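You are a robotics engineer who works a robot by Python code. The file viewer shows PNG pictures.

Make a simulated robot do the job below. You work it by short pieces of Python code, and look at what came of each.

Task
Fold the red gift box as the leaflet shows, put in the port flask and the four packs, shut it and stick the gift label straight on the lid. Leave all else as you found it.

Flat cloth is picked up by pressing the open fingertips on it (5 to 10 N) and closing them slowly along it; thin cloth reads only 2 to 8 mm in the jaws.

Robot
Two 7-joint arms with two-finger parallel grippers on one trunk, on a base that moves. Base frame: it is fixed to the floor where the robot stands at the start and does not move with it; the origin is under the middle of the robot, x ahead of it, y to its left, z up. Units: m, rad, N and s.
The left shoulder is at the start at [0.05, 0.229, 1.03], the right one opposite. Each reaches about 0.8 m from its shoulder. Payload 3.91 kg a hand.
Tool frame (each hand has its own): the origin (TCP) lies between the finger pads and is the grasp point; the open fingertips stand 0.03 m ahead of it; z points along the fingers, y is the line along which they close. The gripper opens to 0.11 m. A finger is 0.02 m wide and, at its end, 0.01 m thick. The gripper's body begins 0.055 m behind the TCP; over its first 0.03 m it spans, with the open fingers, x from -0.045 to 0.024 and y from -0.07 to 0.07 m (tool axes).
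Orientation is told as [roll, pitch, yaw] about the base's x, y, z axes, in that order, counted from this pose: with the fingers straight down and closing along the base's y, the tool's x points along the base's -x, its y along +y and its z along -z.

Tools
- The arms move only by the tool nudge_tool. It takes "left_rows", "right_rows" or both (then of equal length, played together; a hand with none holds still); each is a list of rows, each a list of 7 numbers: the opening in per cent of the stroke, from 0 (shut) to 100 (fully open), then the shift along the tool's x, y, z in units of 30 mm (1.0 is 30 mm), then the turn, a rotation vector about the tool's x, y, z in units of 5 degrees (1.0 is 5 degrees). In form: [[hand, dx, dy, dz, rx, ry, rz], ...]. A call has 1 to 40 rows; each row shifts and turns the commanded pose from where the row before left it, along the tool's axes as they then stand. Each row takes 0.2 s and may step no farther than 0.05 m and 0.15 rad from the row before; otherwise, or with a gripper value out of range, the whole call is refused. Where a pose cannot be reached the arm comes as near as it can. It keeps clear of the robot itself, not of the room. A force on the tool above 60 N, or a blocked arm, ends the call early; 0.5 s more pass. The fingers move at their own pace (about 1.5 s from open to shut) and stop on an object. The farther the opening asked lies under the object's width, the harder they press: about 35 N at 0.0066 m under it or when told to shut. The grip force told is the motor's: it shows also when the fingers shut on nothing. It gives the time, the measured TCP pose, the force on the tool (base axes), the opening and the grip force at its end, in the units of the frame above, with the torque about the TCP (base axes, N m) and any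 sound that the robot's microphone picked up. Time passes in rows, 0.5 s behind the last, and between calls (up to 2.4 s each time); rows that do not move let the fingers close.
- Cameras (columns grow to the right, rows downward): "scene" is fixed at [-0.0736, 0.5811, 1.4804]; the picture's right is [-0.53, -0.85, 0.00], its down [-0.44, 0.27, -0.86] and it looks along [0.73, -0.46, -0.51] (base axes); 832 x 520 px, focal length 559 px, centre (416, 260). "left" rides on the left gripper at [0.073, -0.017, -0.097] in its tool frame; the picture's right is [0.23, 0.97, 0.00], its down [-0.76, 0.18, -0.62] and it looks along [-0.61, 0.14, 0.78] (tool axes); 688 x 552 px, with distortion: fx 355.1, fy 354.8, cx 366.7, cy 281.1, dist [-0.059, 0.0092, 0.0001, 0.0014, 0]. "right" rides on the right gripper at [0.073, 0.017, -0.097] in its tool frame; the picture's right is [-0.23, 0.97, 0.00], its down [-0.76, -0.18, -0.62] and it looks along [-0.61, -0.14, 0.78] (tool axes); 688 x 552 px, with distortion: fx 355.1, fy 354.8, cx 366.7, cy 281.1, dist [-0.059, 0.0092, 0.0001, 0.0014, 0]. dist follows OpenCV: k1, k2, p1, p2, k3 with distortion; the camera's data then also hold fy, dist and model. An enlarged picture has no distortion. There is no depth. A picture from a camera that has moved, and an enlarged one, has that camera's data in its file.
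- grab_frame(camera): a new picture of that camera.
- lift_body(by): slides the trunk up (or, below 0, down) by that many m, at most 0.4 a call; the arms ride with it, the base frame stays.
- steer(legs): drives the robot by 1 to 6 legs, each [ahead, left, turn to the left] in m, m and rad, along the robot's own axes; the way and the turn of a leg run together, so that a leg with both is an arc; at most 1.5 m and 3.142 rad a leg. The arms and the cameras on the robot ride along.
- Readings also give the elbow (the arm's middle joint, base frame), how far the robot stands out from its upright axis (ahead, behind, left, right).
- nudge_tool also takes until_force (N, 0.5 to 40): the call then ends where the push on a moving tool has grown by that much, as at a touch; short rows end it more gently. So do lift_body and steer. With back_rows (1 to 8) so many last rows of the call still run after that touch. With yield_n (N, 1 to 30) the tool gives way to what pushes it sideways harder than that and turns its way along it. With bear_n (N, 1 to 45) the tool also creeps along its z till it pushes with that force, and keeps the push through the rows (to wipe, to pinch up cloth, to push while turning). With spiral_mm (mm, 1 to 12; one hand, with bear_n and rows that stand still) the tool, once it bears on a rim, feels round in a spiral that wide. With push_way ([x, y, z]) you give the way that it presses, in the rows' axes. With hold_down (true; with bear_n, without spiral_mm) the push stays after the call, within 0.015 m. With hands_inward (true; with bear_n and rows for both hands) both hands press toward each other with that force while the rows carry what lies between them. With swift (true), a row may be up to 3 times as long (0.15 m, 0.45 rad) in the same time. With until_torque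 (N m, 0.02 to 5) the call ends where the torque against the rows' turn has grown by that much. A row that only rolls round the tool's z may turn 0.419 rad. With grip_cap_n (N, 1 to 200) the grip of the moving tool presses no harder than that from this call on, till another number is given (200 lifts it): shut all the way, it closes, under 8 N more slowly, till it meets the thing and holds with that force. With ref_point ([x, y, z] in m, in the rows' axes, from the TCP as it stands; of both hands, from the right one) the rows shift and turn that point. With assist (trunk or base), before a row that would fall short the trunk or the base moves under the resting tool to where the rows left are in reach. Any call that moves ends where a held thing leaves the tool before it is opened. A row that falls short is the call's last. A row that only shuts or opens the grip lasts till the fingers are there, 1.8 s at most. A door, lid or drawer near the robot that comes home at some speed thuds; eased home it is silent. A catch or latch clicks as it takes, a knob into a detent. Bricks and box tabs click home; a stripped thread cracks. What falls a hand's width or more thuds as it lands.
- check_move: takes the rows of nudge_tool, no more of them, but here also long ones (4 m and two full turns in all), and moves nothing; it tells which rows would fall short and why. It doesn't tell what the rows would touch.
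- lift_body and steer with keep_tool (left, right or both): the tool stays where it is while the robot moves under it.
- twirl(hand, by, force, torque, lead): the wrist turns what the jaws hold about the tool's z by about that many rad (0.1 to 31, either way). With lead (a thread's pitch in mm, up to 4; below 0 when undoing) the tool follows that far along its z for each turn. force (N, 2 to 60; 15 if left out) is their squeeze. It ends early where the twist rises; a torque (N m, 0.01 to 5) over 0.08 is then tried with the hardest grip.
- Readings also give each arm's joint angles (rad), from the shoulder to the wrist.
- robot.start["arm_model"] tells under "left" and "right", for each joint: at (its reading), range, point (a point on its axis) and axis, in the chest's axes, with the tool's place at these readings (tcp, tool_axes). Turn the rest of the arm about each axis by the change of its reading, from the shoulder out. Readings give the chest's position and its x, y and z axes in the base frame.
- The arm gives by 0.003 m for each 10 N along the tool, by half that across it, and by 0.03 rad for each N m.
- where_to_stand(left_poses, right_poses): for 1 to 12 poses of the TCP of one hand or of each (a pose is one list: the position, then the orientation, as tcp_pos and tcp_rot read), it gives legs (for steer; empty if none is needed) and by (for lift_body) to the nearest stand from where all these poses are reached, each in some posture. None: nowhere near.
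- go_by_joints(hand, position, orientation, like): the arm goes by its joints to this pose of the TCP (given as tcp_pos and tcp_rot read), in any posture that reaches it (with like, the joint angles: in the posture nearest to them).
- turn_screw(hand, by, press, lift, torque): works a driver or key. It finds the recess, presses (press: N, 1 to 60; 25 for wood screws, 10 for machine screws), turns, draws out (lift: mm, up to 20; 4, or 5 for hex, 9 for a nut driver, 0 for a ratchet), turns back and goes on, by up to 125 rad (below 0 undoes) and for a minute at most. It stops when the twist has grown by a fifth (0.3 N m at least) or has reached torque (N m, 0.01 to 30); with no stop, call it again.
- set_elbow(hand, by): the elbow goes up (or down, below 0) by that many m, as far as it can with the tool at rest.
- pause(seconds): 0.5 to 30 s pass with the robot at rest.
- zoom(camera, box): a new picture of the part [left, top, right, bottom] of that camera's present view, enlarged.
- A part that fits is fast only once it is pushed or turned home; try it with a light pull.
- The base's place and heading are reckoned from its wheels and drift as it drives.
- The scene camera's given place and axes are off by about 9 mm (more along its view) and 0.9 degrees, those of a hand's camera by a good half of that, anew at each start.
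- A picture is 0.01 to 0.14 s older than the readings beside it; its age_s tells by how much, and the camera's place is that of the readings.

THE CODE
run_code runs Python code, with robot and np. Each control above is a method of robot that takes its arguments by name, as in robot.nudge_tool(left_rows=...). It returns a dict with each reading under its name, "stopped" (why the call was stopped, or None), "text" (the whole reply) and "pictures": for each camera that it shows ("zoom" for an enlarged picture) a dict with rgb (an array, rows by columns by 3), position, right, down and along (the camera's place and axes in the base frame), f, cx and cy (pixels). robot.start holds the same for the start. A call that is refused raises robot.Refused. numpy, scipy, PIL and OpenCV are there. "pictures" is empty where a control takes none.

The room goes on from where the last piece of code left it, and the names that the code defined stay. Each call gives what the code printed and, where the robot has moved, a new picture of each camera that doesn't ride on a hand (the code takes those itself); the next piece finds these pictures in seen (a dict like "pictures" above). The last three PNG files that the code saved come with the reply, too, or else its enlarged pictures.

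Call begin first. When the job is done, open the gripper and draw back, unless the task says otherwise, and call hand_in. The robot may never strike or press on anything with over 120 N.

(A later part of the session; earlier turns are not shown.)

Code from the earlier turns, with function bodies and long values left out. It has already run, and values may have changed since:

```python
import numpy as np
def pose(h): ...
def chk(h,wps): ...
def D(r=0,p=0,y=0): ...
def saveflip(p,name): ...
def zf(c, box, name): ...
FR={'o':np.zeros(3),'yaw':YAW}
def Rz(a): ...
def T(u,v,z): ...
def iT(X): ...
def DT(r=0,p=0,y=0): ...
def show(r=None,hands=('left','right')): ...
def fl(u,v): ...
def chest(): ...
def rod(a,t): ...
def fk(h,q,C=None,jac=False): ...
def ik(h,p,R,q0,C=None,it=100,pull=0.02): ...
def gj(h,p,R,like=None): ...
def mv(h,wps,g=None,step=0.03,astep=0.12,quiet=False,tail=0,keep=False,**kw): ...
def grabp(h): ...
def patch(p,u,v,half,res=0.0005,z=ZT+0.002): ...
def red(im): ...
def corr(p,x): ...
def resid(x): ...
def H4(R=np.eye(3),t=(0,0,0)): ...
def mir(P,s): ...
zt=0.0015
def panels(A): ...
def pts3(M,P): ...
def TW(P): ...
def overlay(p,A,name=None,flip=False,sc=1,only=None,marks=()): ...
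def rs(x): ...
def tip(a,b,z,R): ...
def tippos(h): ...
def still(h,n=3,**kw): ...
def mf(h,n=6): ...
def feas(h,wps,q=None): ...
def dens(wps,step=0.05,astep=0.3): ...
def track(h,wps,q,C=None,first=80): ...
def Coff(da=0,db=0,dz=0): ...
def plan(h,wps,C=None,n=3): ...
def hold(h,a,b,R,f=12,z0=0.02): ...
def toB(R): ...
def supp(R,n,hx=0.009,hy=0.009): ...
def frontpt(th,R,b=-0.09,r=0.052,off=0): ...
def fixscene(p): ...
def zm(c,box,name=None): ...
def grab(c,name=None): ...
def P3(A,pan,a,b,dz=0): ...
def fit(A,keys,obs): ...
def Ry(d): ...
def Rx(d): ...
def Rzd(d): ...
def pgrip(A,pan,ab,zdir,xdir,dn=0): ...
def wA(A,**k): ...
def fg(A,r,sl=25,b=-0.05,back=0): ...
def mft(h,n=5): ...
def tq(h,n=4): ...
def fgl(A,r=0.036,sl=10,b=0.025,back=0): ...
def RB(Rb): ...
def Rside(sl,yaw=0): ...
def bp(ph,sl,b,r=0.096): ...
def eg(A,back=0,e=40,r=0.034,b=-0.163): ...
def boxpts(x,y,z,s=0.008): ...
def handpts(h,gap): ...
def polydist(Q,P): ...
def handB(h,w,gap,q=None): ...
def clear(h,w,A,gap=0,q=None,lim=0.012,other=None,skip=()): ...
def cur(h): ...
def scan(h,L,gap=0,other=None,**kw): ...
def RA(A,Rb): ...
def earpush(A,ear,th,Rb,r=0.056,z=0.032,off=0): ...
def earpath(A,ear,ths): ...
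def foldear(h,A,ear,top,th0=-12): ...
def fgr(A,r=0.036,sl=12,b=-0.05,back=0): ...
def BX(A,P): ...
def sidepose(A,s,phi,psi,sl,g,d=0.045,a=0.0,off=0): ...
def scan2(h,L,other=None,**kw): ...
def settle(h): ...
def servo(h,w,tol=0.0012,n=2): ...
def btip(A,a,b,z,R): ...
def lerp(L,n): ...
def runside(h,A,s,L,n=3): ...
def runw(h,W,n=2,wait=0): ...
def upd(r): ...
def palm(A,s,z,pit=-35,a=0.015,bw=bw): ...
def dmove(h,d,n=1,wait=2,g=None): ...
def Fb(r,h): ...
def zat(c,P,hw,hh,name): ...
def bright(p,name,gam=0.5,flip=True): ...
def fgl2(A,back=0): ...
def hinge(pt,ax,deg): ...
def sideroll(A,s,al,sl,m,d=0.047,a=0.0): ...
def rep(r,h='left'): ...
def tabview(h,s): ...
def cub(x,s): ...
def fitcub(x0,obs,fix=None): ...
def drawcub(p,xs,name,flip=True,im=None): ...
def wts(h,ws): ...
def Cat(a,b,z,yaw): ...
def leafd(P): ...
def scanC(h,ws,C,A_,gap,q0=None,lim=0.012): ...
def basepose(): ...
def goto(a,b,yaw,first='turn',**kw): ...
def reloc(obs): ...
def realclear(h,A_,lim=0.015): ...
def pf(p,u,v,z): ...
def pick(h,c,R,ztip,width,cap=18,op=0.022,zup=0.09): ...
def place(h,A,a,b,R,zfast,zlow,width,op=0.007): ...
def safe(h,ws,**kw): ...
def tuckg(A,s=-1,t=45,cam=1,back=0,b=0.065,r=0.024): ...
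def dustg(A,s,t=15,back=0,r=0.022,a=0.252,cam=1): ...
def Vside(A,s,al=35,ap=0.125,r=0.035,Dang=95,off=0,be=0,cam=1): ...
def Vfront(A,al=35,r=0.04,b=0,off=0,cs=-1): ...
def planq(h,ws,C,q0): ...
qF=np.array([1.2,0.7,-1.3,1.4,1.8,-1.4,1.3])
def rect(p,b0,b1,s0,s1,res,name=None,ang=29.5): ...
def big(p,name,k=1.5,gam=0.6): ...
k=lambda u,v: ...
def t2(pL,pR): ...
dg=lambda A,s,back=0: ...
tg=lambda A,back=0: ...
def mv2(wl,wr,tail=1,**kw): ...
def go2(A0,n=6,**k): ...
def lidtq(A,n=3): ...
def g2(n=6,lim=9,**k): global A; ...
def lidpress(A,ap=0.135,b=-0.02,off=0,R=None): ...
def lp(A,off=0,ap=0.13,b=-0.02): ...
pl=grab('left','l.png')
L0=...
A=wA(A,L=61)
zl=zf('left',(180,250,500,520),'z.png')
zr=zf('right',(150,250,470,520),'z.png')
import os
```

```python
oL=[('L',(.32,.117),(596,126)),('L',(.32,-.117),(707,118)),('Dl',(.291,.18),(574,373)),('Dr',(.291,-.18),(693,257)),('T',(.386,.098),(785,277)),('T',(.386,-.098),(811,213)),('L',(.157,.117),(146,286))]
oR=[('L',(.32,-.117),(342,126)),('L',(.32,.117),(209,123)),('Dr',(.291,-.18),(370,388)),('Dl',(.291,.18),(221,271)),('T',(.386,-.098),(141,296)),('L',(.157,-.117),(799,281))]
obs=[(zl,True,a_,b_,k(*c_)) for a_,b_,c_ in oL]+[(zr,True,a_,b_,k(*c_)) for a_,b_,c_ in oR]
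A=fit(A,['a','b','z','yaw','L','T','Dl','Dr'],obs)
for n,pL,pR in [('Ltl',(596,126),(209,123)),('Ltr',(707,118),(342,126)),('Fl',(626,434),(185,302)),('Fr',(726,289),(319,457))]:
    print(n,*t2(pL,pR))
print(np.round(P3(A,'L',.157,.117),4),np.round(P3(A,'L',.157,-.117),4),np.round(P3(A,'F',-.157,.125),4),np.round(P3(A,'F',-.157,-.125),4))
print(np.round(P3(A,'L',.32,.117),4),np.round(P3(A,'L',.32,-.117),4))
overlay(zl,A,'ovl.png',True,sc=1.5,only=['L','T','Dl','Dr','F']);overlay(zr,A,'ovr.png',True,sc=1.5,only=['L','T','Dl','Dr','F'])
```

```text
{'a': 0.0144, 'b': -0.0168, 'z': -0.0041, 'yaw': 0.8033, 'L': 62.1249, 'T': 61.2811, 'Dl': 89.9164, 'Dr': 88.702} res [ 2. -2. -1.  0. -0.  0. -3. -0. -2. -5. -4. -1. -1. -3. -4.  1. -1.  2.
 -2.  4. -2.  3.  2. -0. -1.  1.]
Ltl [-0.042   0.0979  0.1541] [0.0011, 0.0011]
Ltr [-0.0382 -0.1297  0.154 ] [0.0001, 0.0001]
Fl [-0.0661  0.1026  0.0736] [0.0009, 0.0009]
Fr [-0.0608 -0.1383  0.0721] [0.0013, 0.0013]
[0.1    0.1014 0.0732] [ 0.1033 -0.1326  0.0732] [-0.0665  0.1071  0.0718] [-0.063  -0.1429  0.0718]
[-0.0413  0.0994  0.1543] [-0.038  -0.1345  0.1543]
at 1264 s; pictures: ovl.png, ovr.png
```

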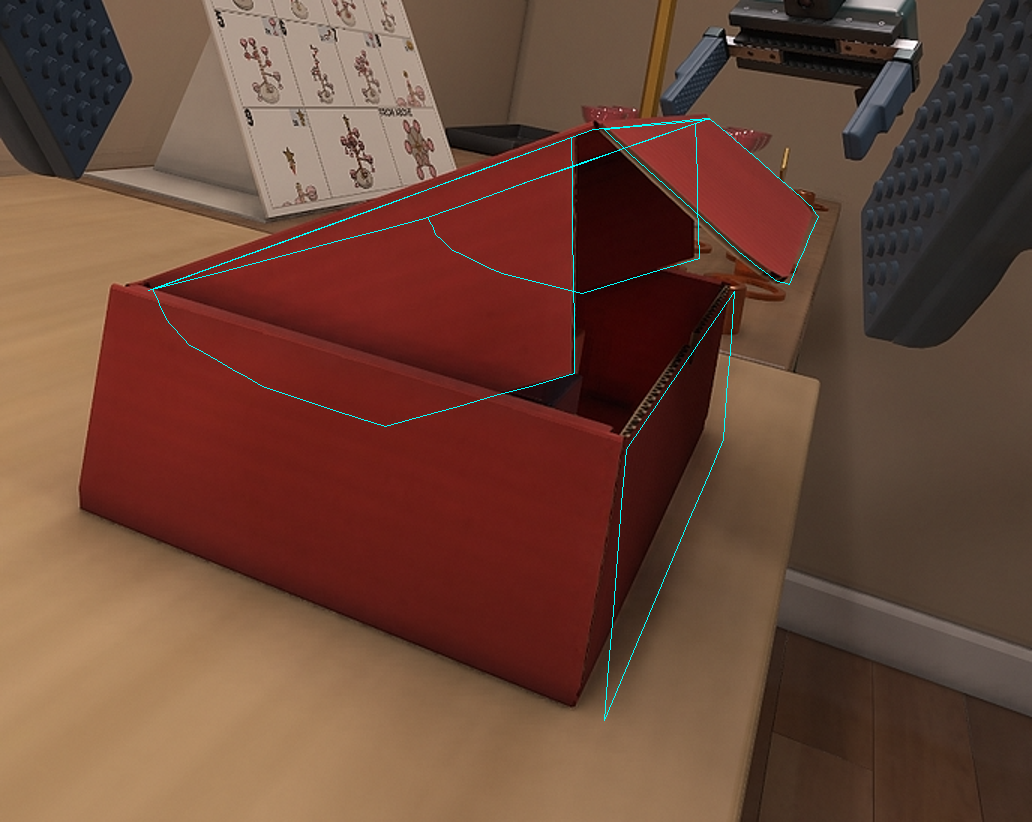

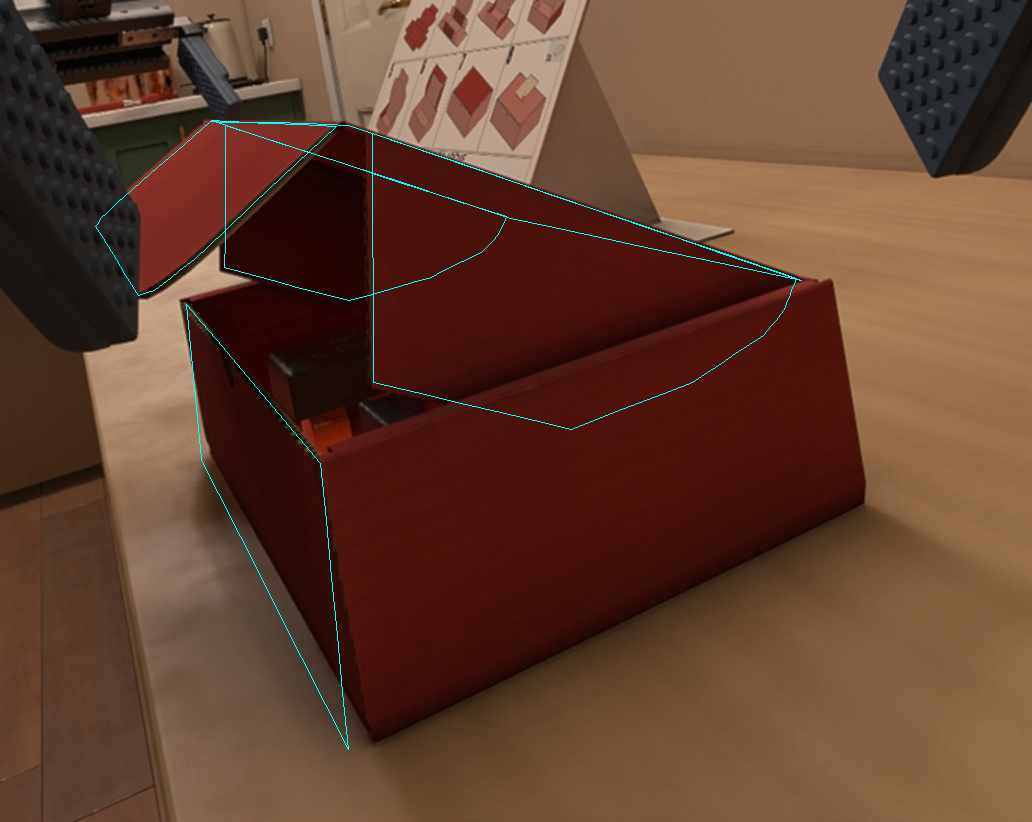

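```python
def Vf(A,g=0.055,r=0.04,b=-0.045,off=0,up=0):
    """lower fingertip on the tuck's outer face at radius r, upper one on the lid's outer face (up = clearance)"""
    M=panels(A)['L'][0];e=M[:3,0];n=M[:3,2];u=-e
    C=(M@np.array([0.32,b,zt,1]))[:3];t=np.radians(A['T'])
    fd=-np.cos(t)*u+np.sin(t)*n; fo=-np.sin(t)*u-np.cos(t)*n
    Plo=C+r*fd+0.0015*fo
    al=np.arccos(((Plo-C)@n+0.0015+up)/g)
    z=np.cos(al)*u+np.sin(al)*n;y=-np.sin(al)*u+np.cos(al)*n
    mid=Plo-g/2*y;x=-M[:3,1];R=Rz(FR['yaw'])@np.c_[x,np.cross(z,x),z]
    return tip(*(mid-off*z),R)
def stopw(A,z=0.045,d=0.0,b=0.035):
    H=P3(A,'L',.157,b);v=Rzd(A['yaw'])@np.array([0.0015+0.010+d,0,0])
    return tip(H[0]+v[0],H[1]+v[1],z,RA(A,D(0,0,0)))
CC=Cat(-0.405,-0.017,0.385,0)
ws=[stopw(A,0.13,0.008),stopw(A,0.045,0.008),stopw(A)]
scanC('left',ws,CC,A,0.11,q0=qF,lim=0.03)
S=[wA(A,L=L_,T=t_) for L_,t_ in [(62,58),(62,75),(62,90),(63,106),(68,106),(72,106)]]
q=qF.copy();q[6]=-0.3
for B in S:
    q=scanC('right',[Vf(B)],CC,B,0.055,q0=q,lim=0.012)
    print('      ',clear('right',Vf(B),None,0.055,q,other=handB('left',stopw(A),0.11)),np.round(toB(Vf(B)[1])[:,2],2),np.round(P3(B,'T',.386,0),4))
```

```text
e0.000 m0.51 [0.121 0.02  0.16 ] elbow [-0.05  0.27  0.37] wrist [0.12 0.02 0.35] fore-leaf 0.211 box 0.163 [] [ 1.5  0.2 -1.6  1.3  1.6 -1.5  1. ]
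  e0.000 m0.61 [0.121 0.02  0.075] elbow [-0.05  0.26  0.32] wrist [0.12 0.02 0.26] fore-leaf 0.182 box 0.100 ['finger-B:7', 'finger-L:8', 'finger-EBl:19', 'finger-Sl:23', 'finger-Rl:20', 'finger-Il:20', 'finger-Dl:14'] [ 1.4  0.2 -1.6  1.2  1.4 -1.4  1. ]
  e0.000 m0.61 [0.113 0.02  0.075] elbow [-0.06  0.26  0.32] wrist [0.11 0.02 0.26] fore-leaf 0.185 box 0.098 ['finger-B:-1', 'finger-L:0', 'finger-EBl:17', 'finger-Sl:21', 'finger-Rl:15', 'finger-Il:15', 'finger-Dl:9'] [ 1.4  0.2 -1.6  1.2  1.4 -1.4  1. ]
  e0.000 m0.38 [-0.052 -0.063  0.171] elbow [-0.07 -0.36  0.4 ] wrist [-0.08 -0.06  0.36] fore-leaf 0.409 box 0.147 ['finger-L:-0', 'finger-T:-1'] [ 1.6  0.4 -1.7  2.1  1.4 -1.5  0.1]
       [] [ 0.16  0.   -0.99] [-0.0992 -0.0184  0.1237]
  e0.000 m0.32 [-0.05  -0.063  0.164] elbow [-0.07 -0.35  0.41] wrist [-0.1  -0.06  0.35] fore-leaf 0.419 box 0.140 ['finger-L:-0', 'finger-T:-1'] [ 1.7  0.4 -1.8  2.2  1.3 -1.4  0.2]
       [] [ 0.28  0.   -0.96] [-0.0879 -0.0182  0.1077]
  e0.000 m0.31 [-0.044 -0.063  0.158] elbow [-0.06 -0.35  0.41] wrist [-0.11 -0.06  0.34] fore-leaf 0.417 box 0.133 ['finger-L:-0', 'finger-T:-1'] [ 1.7  0.4 -1.8  2.2  1.2 -1.4  0.3]
       [] [ 0.33  0.   -0.95] [-0.0745 -0.018   0.0969]
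  e0.000 m0.36 [-0.034 -0.062  0.151] elbow [-0.06 -0.35  0.4 ] wrist [-0.09 -0.06  0.33] fore-leaf 0.406 box 0.125 ['finger-L:-0', 'finger-T:-1'] [ 1.6  0.4 -1.8  2.2  1.2 -1.4  0.2]
       [] [ 0.31  0.   -0.95] [-0.0579 -0.0178  0.0869]
  e0.000 m0.30 [-0.04  -0.063  0.139] elbow [-0.06 -0.35  0.39] wrist [-0.12 -0.06  0.31] fore-leaf 0.414 box 0.125 ['finger-L:-0', 'finger-T:-1'] [ 1.6  0.4 -1.9  2.2  1.  -1.4  0.3]
       [] [ 0.39  0.01 -0.92] [-0.0586 -0.0178  0.073 ]
  e0.000 m0.27 [-0.045 -0.063  0.128] elbow [-0.06 -0.34  0.38] wrist [-0.13 -0.06  0.3 ] fore-leaf 0.420 box 0.125 ['finger-F:11', 'finger-L:0', 'finger-T:-1'] [ 1.6  0.4 -1.9  2.2  0.9 -1.5  0.4]
       [] [ 0.46  0.01 -0.89] [-0.0583 -0.0178  0.0619]
at 1264 s; pictures: none, as the robot has not moved
```

```python
b0=basepose();goto(b0[0]+0.068,b0[1],b0[2])
pl=grab('left','l.png');pr=grab('right','r.png')
overlay(pl,A,'ovl.png',True,sc=1.5,only=['L','T','Dl','Dr','F']);overlay(pr,A,'ovr.png',True,sc=1.5,only=['L','T','Dl','Dr','F'])
```

```text
base [-0.407 -0.016  0.313] None []
at 1265 s; pictures: scene, r.png, ovl.png, ovr.png
```

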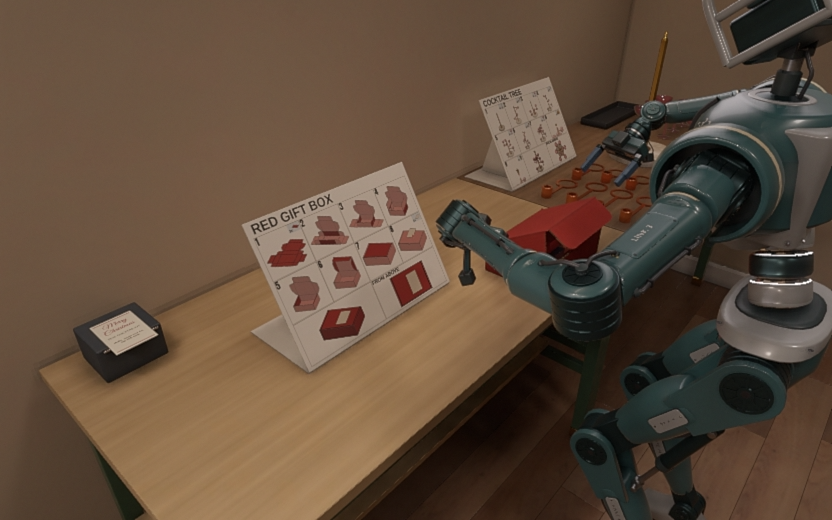

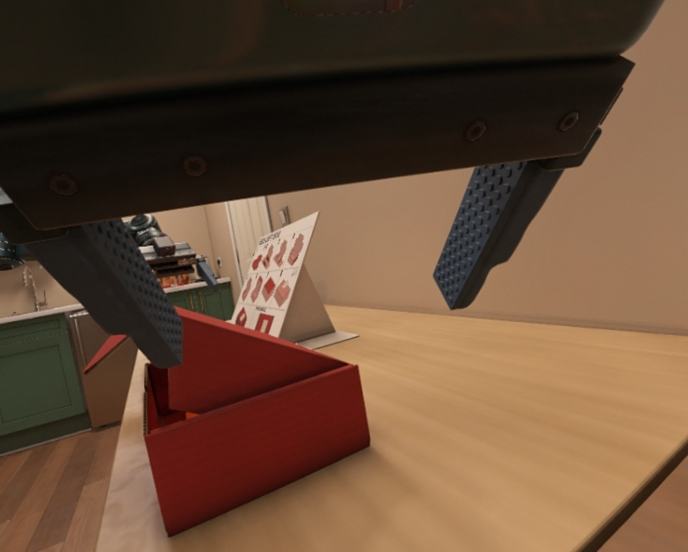

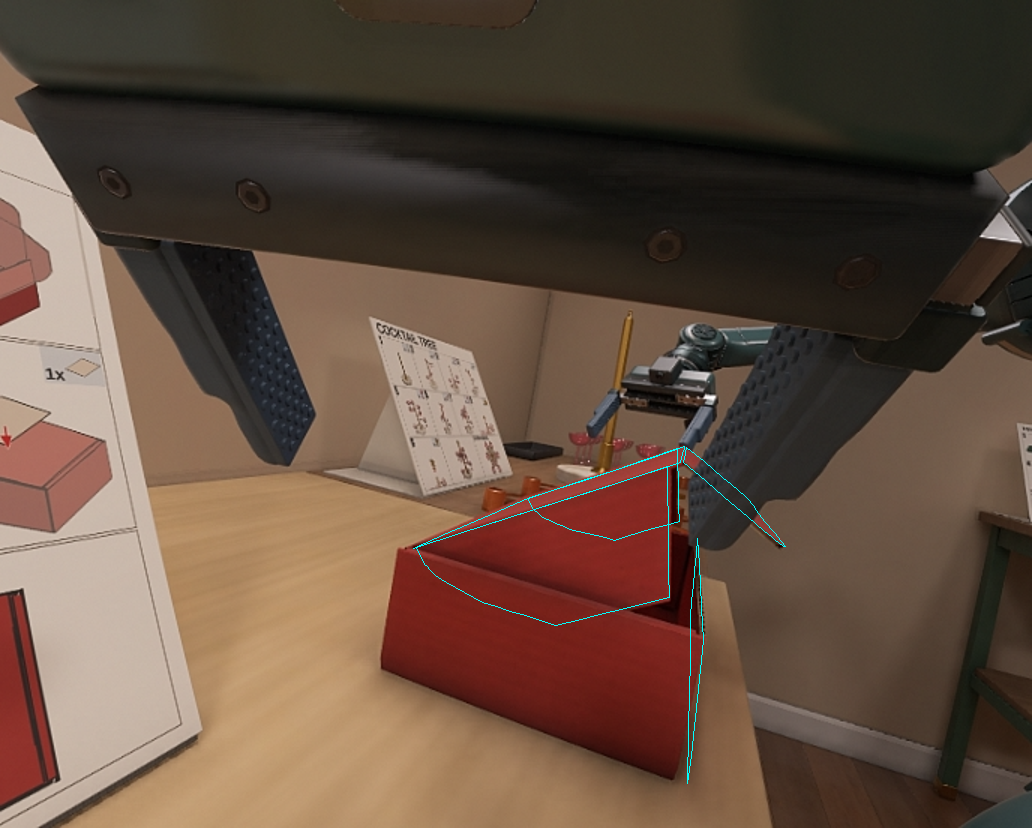

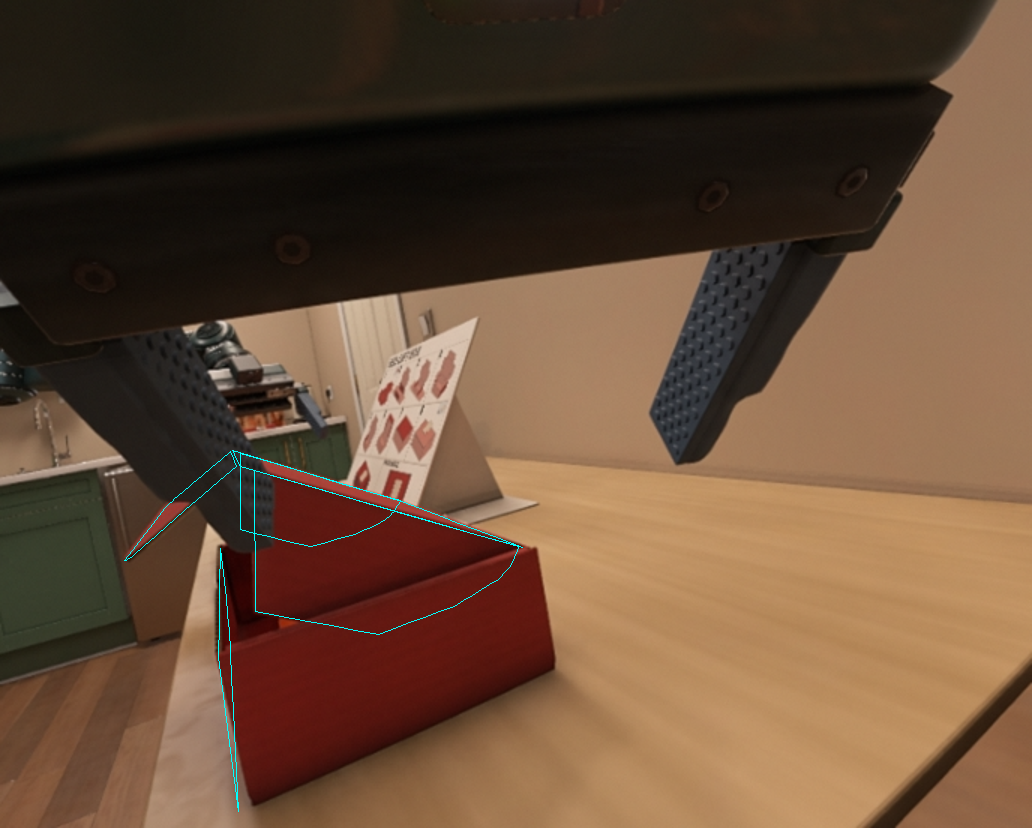

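```python
wl=[tip(0.04,0.22,0.20,DT(0,-15,-30)),tip(0.10,0.10,0.18,DT(0,0,0)),stopw(A,0.15,0.012),stopw(A,0.042,0.012)]
scan('left',[(w,A) for w in dens([pose('left')]+wl)[::2]],gap=0.11)
safe('left',wl[:3],quiet=True);safe('left',wl[3:],step=0.015,keep=True,quiet=True,tail=1)
mv('left',[stopw(A,0.042,0.0005)],step=0.003,keep=True,tail=2);print(mft('left'))
V0=wA(A,T=55)
wr=[tip(-0.01,-0.22,0.21,DT(0,-15,80)),Vf(V0,off=0.06),Vf(V0,off=0.02)]
scan('right',[(w,A) for w in dens([pose('right')]+wr)[::2]],gap=0.055,other=cur('left'))
chk('right',wr+[Vf(B) for B in S])
safe('right',wr,g=50,tail=3)
pr=grab('right','r.png');overlay(pr,A,'ovr.png',True,sc=1.3,only=['L','T','F'])
pl=grab('left','l.png')
```

```text
e0.000 m0.62 [0.006 0.249 0.151] []
  e0.000 m0.44 [0.025 0.234 0.175] []
  e0.000 m0.41 [0.04 0.22 0.2 ] []
  e0.000 m0.42 [0.08  0.14  0.186] []
  e0.000 m0.47 [0.112 0.06  0.165] []
  e0.000 m0.55 [0.125 0.02  0.114] []
  e0.000 m0.59 [0.125 0.02  0.042] ['finger-B:11']
every row is in reach
every row is in reach
t 1272.5 stopped: None
  left p [0.1146 0.0172 0.0711] rpy [0.3 0.1 0.9] F [ 0.3 -0.4 -0.3] T [0.01 0.01 0.01] gap 0.1098 gf 0.1
(array([ 1.1,  0.2, -0. ]), array([-0.01, -0.01,  0.07]))
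  e0.000 m0.60 [ 0.02  -0.275  0.148] []
  e0.000 m0.43 [ 0.    -0.238  0.188] []
  e0.000 m0.35 [-0.022 -0.181  0.208] []
  e0.000 m0.33 [-0.045 -0.102  0.204] []
  e0.000 m0.38 [-0.051 -0.063  0.162] []
every row is in reach
every row is in reach
t 1277.0 stopped: None
  right p [-0.0557 -0.0653  0.1918] rpy [-7.4 -0.1 91. ] F [-0.3 -0.1  0.4] T [ 0.02 -0.03  0.01] gap 0.055 gf 0.1
at 1277 s; pictures: scene, r.png, ovr.png, l.png
```

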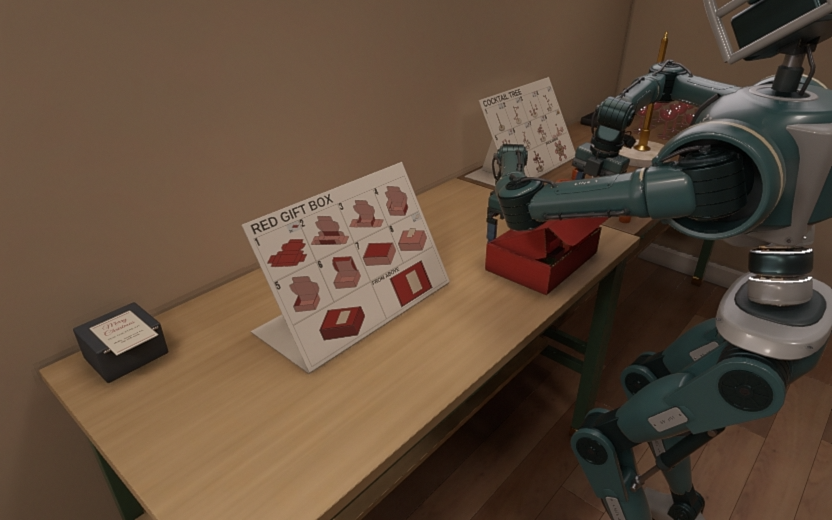

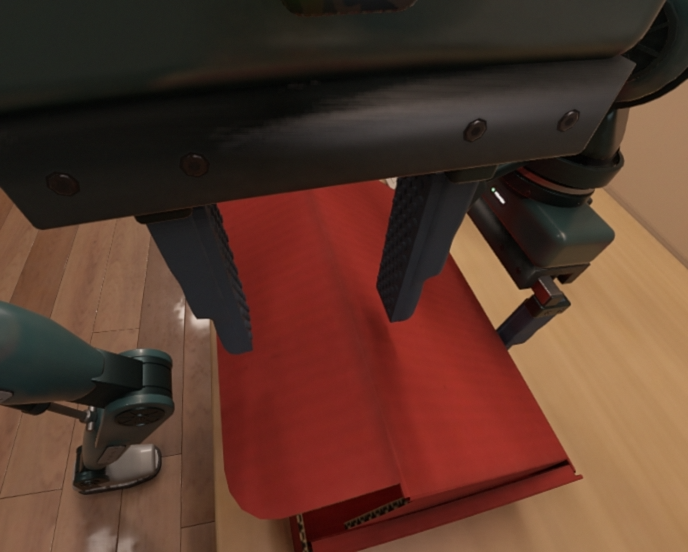

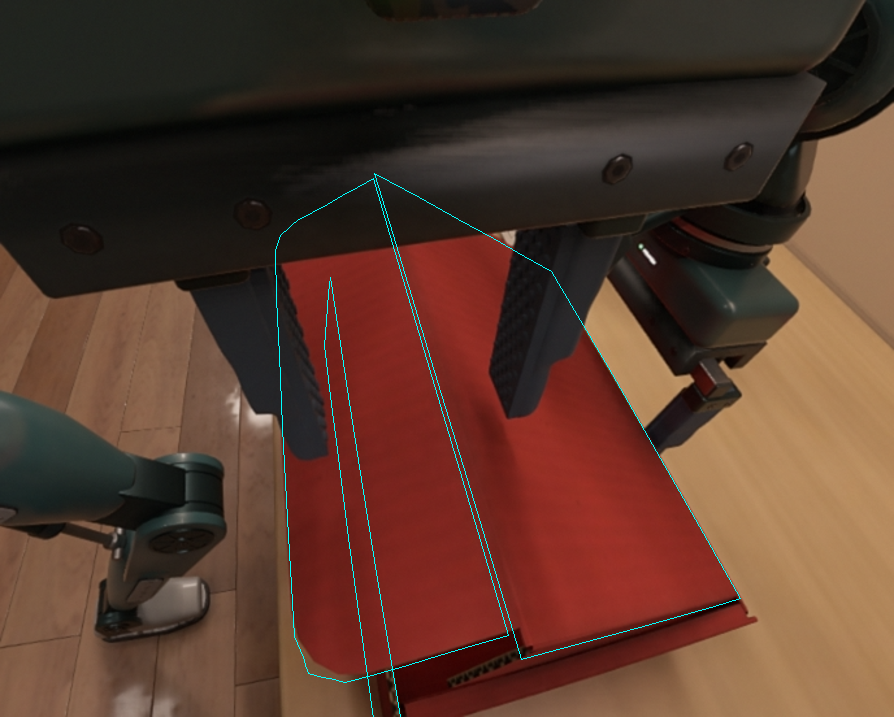

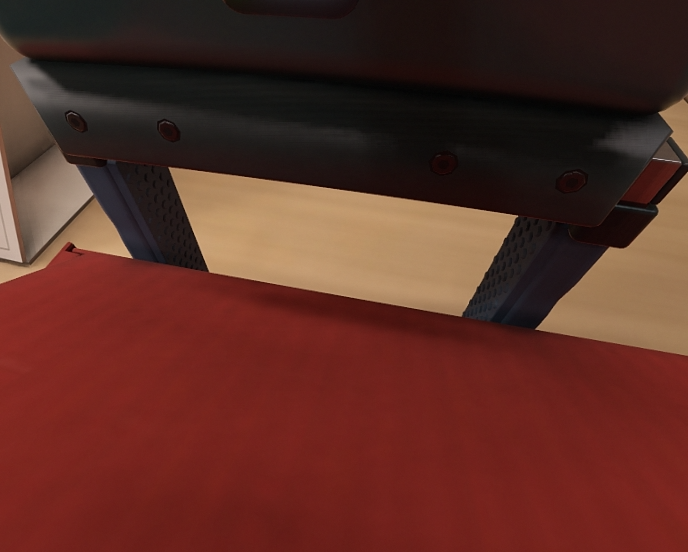

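```python
mv('right',[Vf(V0,off=0.003)],step=0.006,keep=True,quiet=True,tail=1);servo('right',Vf(V0,off=0.002))
T0=55
for x in (75,90,106):
    r=mv('right',[Vf(wA(A,T=y),up=0.001) for y in np.linspace(T0,x,7)[1:]],keep=True,quiet=True,tail=1);T0=x
    F,Tq=mft('right');print(x,F,Tq,mft('left'))
    if np.linalg.norm(F)>12 or r['bad']: break
A=wA(A,T=T0)
pr=grab('right','r.png');overlay(pr,A,'ovr.png',True,sc=1.3,only=['L','T','F'])
ps=zat('scene',(-0.03,0.03,0.09),60,40,'zs.png')
```

```text
75 [-1.4  0.2  0.6] [-0.02  0.09 -0.01] (array([ 1.9,  0.2, -0.1]), array([0.01, 0.01, 0.08]))
90 [-3.  -1.7  1.6] [-0.06  0.1   0.04] (array([ 2.3,  0.5, -0.2]), array([ 0.  , -0.02,  0.02]))
106 [-4.1 -0.3  1.7] [0.01 0.14 0.03] (array([ 2.9,  0.4, -0.5]), array([0. , 0. , 0.1]))
at 1291 s; pictures: scene, r.png, ovr.png, zs.png
```

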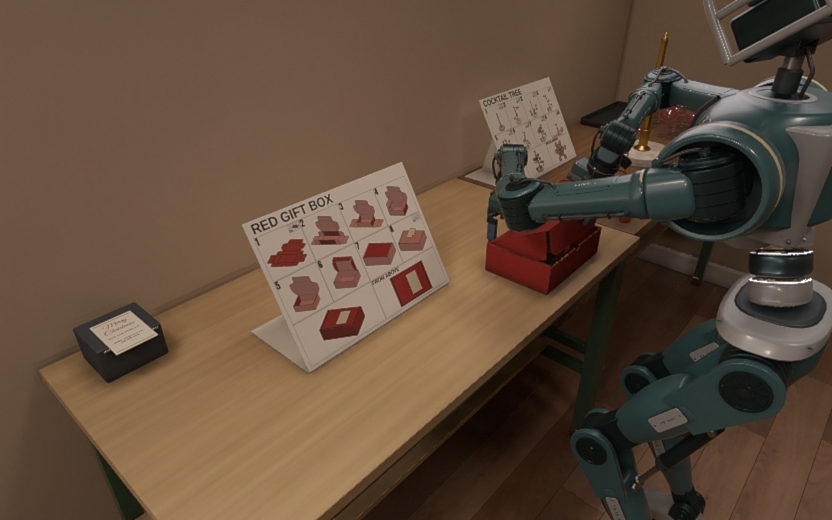

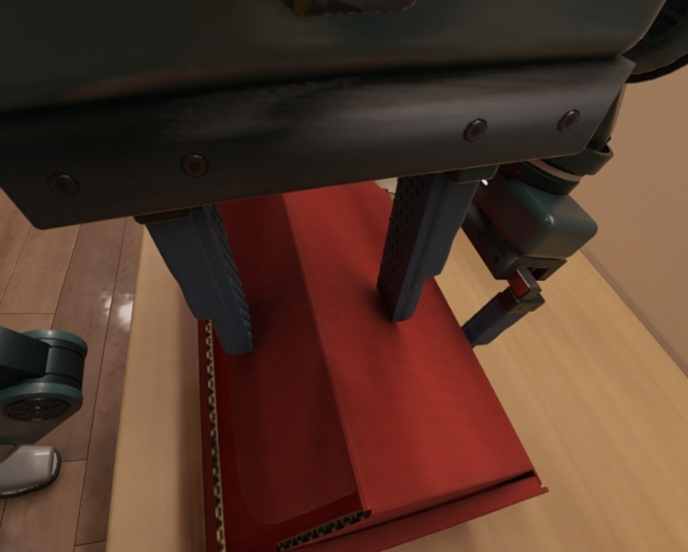

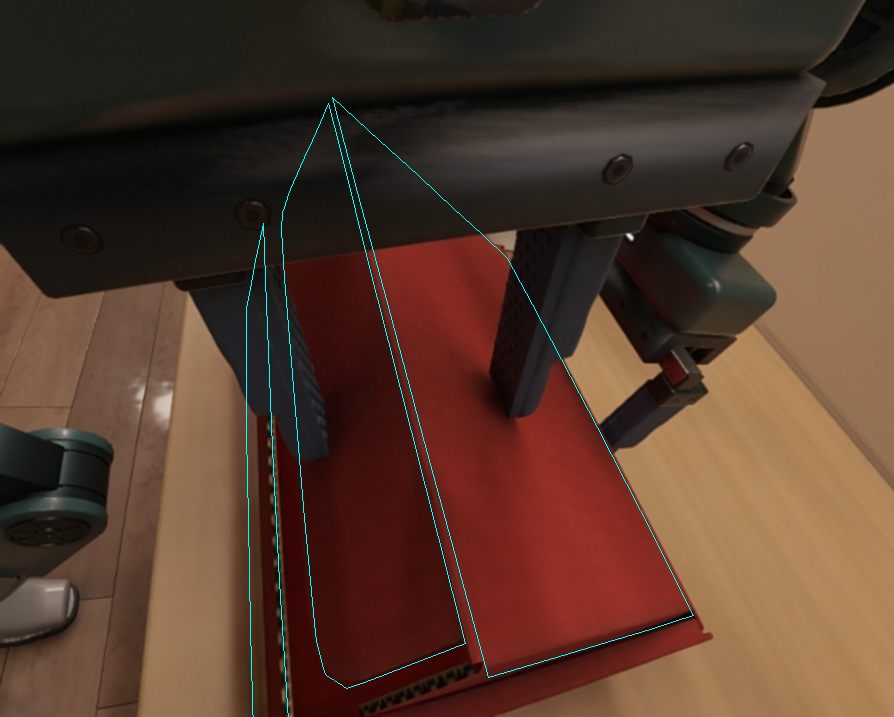

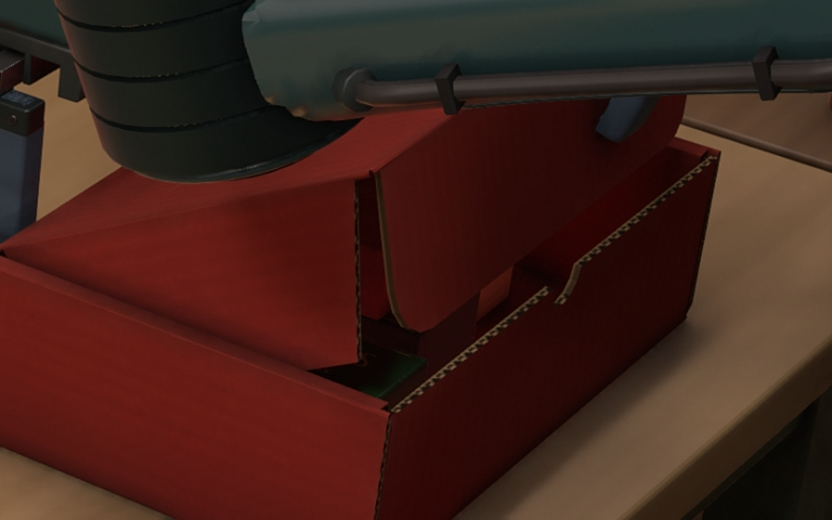

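```python
L0=A['L']
for x in (66,69.5,73):
    r=mv('right',[Vf(wA(A,L=y),up=0.001) for y in np.linspace(L0,x,5)[1:]],keep=True,quiet=True,tail=1);L0=x
    F,Tq=mft('right');print(x,F,Tq,mft('left'))
    if F[2]>6 or r['bad']: break
A=wA(A,L=L0)
pr=grab('right','r.png');big(pr,'r2.png',1.3,0.6)
ps=zat('scene',(-0.03,0.03,0.09),60,40,'zs.png')
```

```text
66 [-3.2  0.4  2. ] [ 0.04  0.16 -0.01] (array([ 2.3,  0. , -0.5]), array([ 0.05, -0.01,  0.06]))
69.5 [-1.7  0.9  1.7] [0.   0.1  0.03] (array([ 2.3,  0.2, -0.5]), array([-0.01, -0.02,  0.08]))
73 [-3.   0.   0.4] [0.01 0.13 0.03] (array([ 2.8,  0.2, -0.4]), array([0.06, 0.02, 0.06]))
at 1301 s; pictures: scene, r.png, r2.png, zs.png
```

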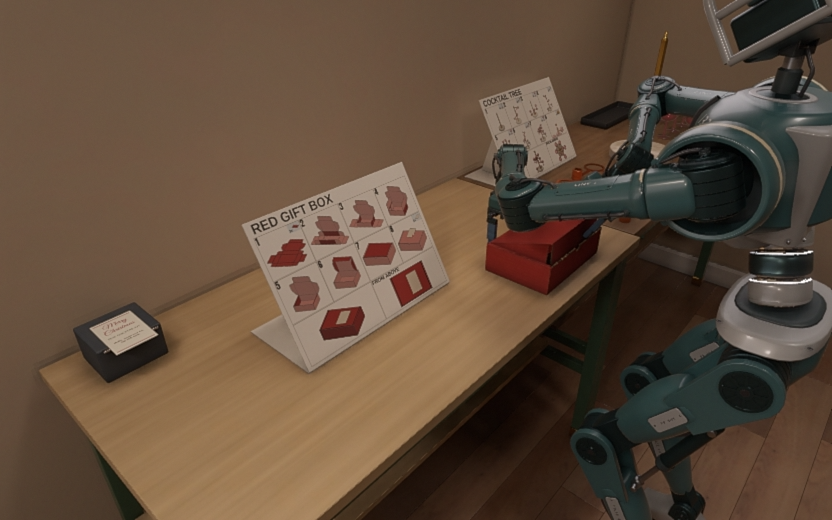

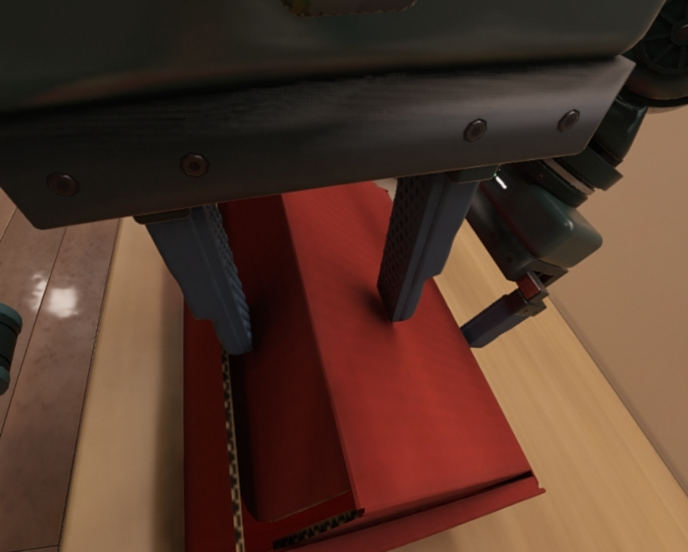

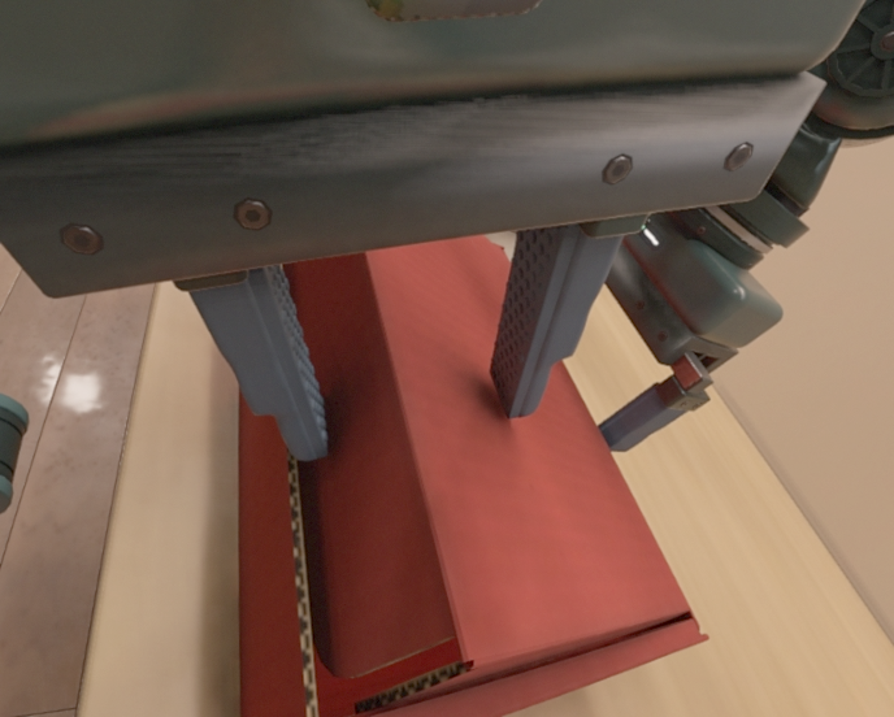

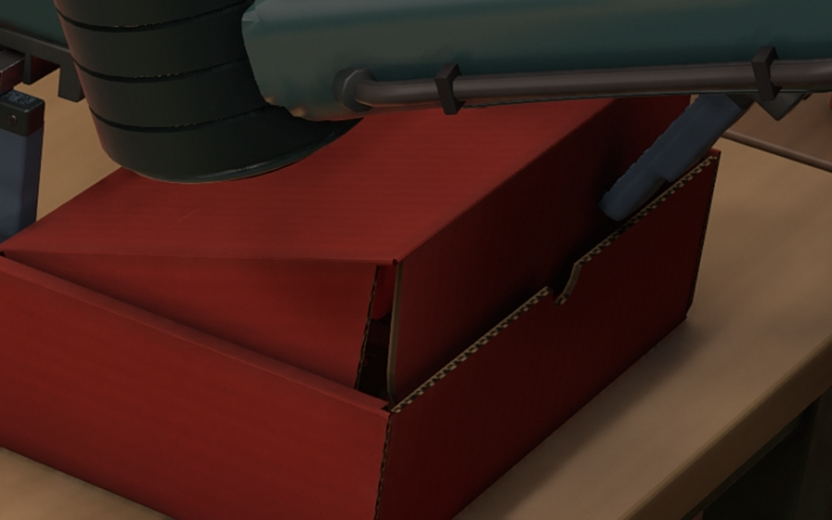

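```python
def Vu(A,al,u_=0.048,g=0.055,b=-0.045,up=0.0):
    M=panels(A)['L'][0];e=M[:3,0];n=M[:3,2];u=-e
    P=(M@np.array([0.32,b,zt,1]))[:3]+u_*u-(0.0015+up)*n;al=np.radians(al)
    z=np.cos(al)*u+np.sin(al)*n;y=-np.sin(al)*u+np.cos(al)*n
    x=-M[:3,1];R=Rz(FR['yaw'])@np.c_[x,np.cross(z,x),z]
    return tip(*(P+g/2*y),R)
ws=[Vu(wA(A,L=L_),al,up=up) for L_,al,up in [(73.3,48,0.001),(74,53,0),(75,60,0),(76.5,68,0),(78,76,0),(80,80,0),(82,82,0)]]
print([clear('right',w,wA(A,L=82),0.055,skip=[('finger','L'),('finger','T')],other=cur('left')) for w in ws])
chk('right',ws)
r=mv('right',ws[:4],keep=True,astep=0.05,step=0.004,quiet=True,tail=1);print(mft('right'),mft('left'))
r=mv('right',ws[4:],keep=True,astep=0.05,step=0.004,quiet=True,tail=1);print(mft('right'),mft('left'))
A=wA(A,L=82,T=98)
ps=zat('scene',(-0.03,0.03,0.09),60,40,'zs.png')
```

```text
[[], ['body-other.cam:14'], ['body-other.cam:5'], ['body-other.cam:-4'], ['body-other.cam:-11'], ['body-other.cam:-13'], ['body-other.cam:-13']]
every row is in reach
(array([ 0.2, -0. ,  0.5]), array([0.01, 0.02, 0.02])) (array([-0.5,  0.4, -0.1]), array([-0.01, -0.02, -0.02]))
(array([1.2, 1.1, 1.8]), array([ 0.01, -0.08,  0.02])) (array([ 0.4, -0. ,  0. ]), array([-0.  ,  0.02,  0.01]))
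at 1310 s; pictures: scene, zs.png
```

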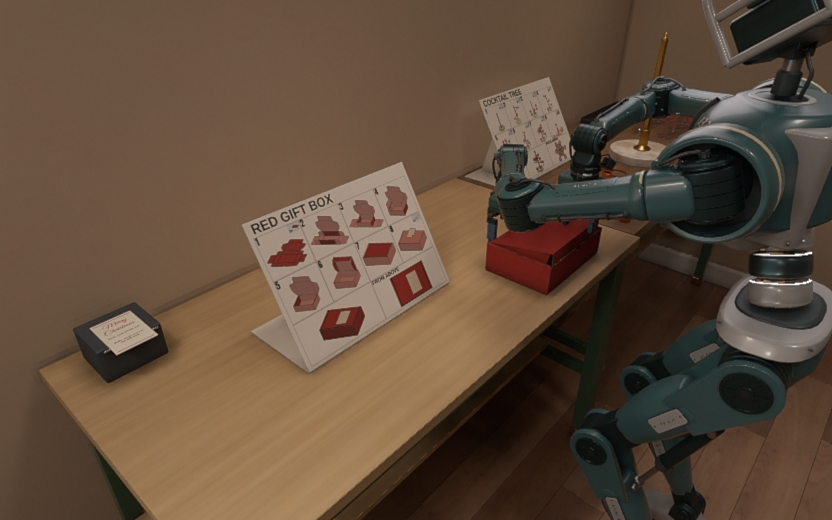

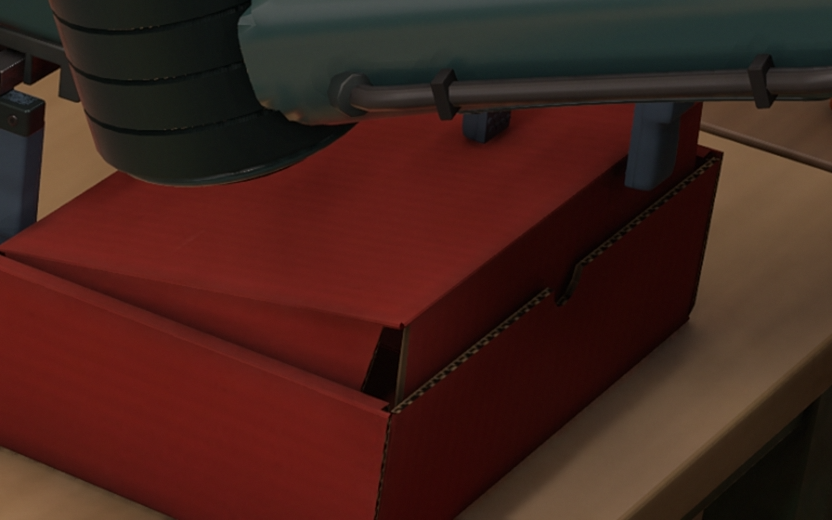

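```python
wl=[stopw(A,0.042,0.012,b=0.06),stopw(A,0.13,0.012,b=0.09),tip(0.10,0.16,0.17,DT(0,0,0)),tip(0.02,0.24,0.18,DT(0,-25,-45)),tip(-0.02,0.25,0.14,DT(0,-50,-72))]
scan('left',[(w,A) for w in dens([pose('left')]+wl)],gap=0.11,other=cur('right'))
safe('left',wl[:2],step=0.015,keep=True,quiet=True);print(mft('left'),mft('right'))
safe('left',wl[2:],keep=True,tail=2)
pl=grab('left','l.png')
```

```text
e0.000 m0.54 [0.113 0.018 0.041] ['finger-B:-0', 'finger-L:1', 'finger-Dl:11', 'cam-other.body:-11']
  e0.000 m0.58 [0.124 0.045 0.042] ['finger-B:11', 'finger-EBl:11', 'cam-other.body:17']
  e0.000 m0.54 [0.124 0.06  0.086] []
  e0.000 m0.51 [0.123 0.075 0.13 ] []
  e0.000 m0.51 [0.112 0.117 0.15 ] []
  e0.000 m0.49 [0.1  0.16 0.17] []
  e0.000 m0.60 [0.074 0.187 0.173] []
  e0.000 m0.48 [0.048 0.214 0.176] []
  e0.000 m0.36 [0.02 0.24 0.18] []
  e0.000 m0.36 [0.008 0.243 0.166] []
  e0.000 m0.41 [-0.006  0.246  0.153] []
  e0.000 m0.50 [-0.02  0.25  0.14] []
every row is in reach
(array([ 0. ,  0. , -0.2]), array([-0.01,  0.01,  0.  ])) (array([0.5, 0.4, 1.4]), array([ 0.01, -0.06,  0.02]))
every row is in reach
t 1317.9 stopped: None
  left p [-0.0267  0.2688  0.1596] rpy [  0.1 -49.8 -72.1] F [-1.  -0.5 -0.7] T [ 0.01 -0.   -0.02] gap 0.1096 gf 0.0
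at 1318 s; pictures: scene, l.png
```

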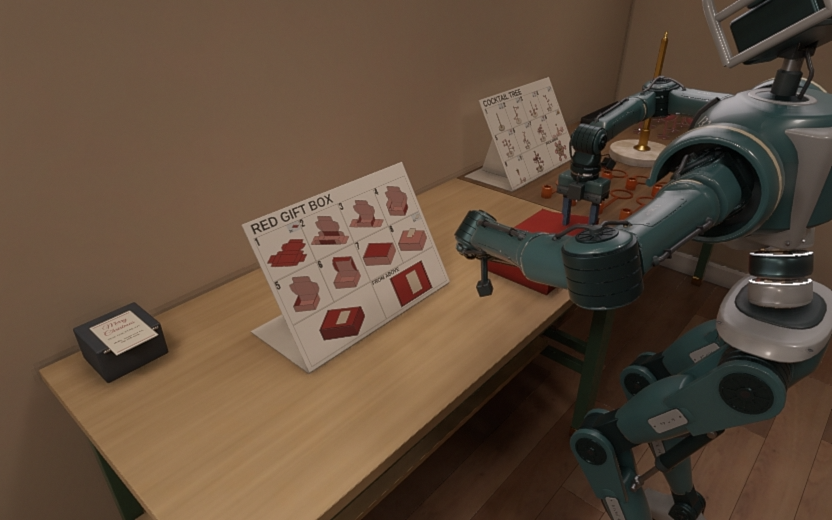

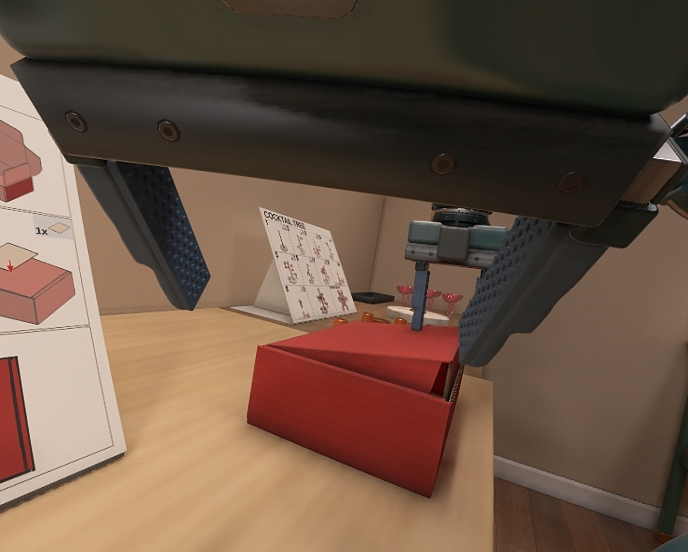

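```python
safe('left',[tip(-0.05,0.25,0.14,DT(0,-50,-78))],tail=1,keep=True,quiet=True)
p,R=pose('right');mv('right',[(p+[0,0,0.035],R)],step=0.012,quiet=True)
Rv=RA(A,D(0,0,0))
safe('right',[lp(A,0.03,0.135,0.0)],g=70,keep=True,quiet=True,tail=2)
z0=zf('left',(200,270,500,510),'z0.png')
L0=78
mv('right',[lp(wA(A,L=78),0,0.135,0)],step=0.008,keep=True,quiet=True)
for x in (83,87,90,92):
    r=mv('right',[lp(wA(A,L=y),0,0.135,0) for y in np.linspace(L0,x,4)[1:]],keep=True,quiet=True,tail=1);L0=x
    F,Tq=mft('right');print(x,F,Tq,tippos('right'))
    if F[2]>7 or r['bad']: break
z1=zf('left',(200,270,500,510),'z1.png');big(z1,'z1.png',1.3,0.6)
```

```text
every row is in reach
every row is in reach
83 [ 0.3 -0.5  1.7] [-0.05  0.05  0.03] [-0.0235 -0.0169  0.0959]
87 [0.4 0.7 1.8] [-0.05  0.04  0.  ] [-0.0244 -0.0157  0.085 ]
90 [-0.2  0.1  1.6] [-0.02 -0.    0.02] [-0.0236 -0.0174  0.0779]
92 [1.  0.4 1.3] [-0.03 -0.02  0.03] [-0.0247 -0.0178  0.0743]
at 1332 s; pictures: scene, z0.png, z1.png
```

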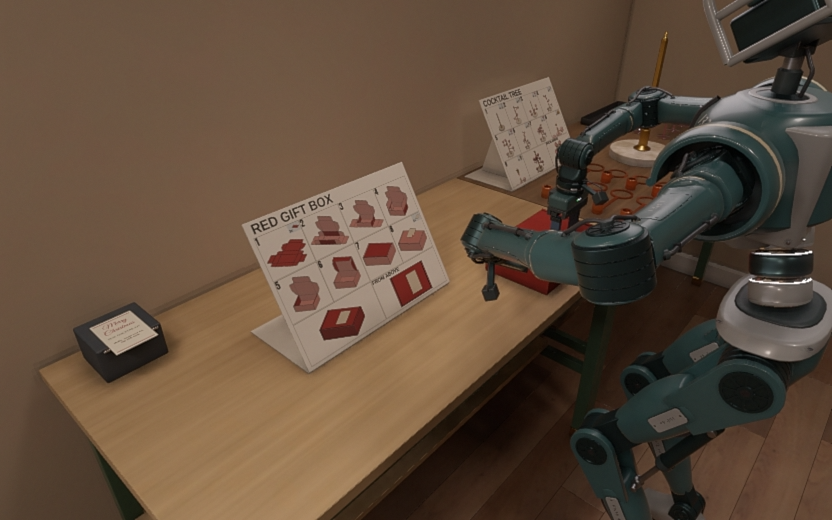

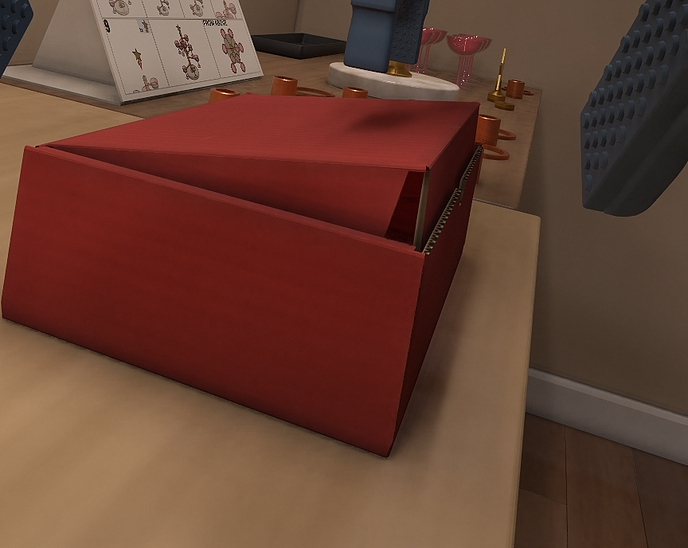

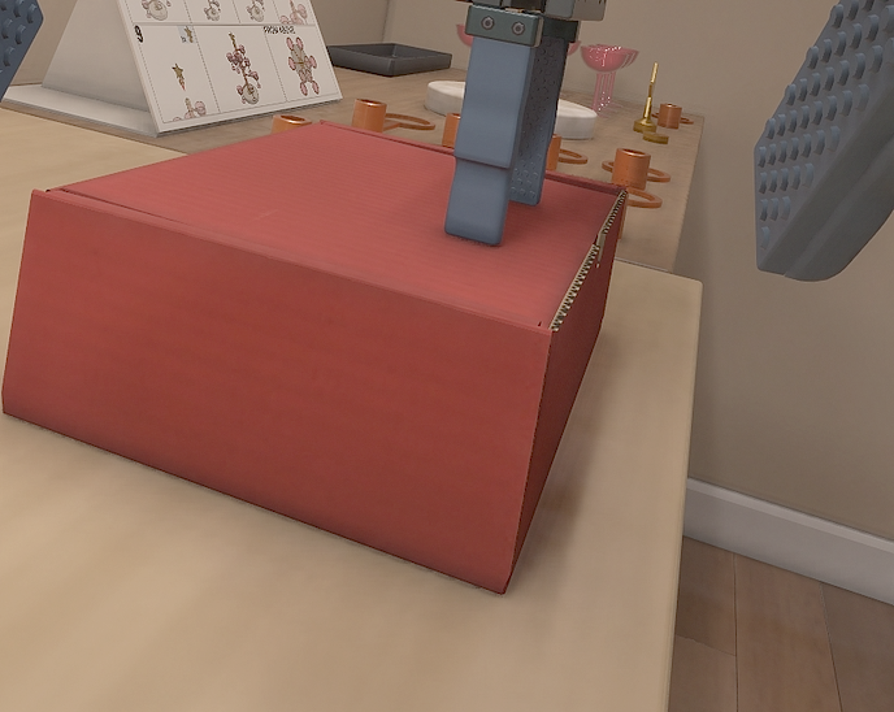

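```python
p,R=pose('right');mv('right',[(p+[0,0,0.04],R)],step=0.008,quiet=True)
z0=zf('left',(200,270,500,510),'z0.png');big(z0,'z0.png',1.3,0.6)
upd(robot.pause(seconds=20))
z1=zf('left',(200,270,500,510),'z1.png');big(z1,'z1.png',1.3,0.6)
```

```text
at 1353 s; pictures: scene, z0.png, z1.png
```

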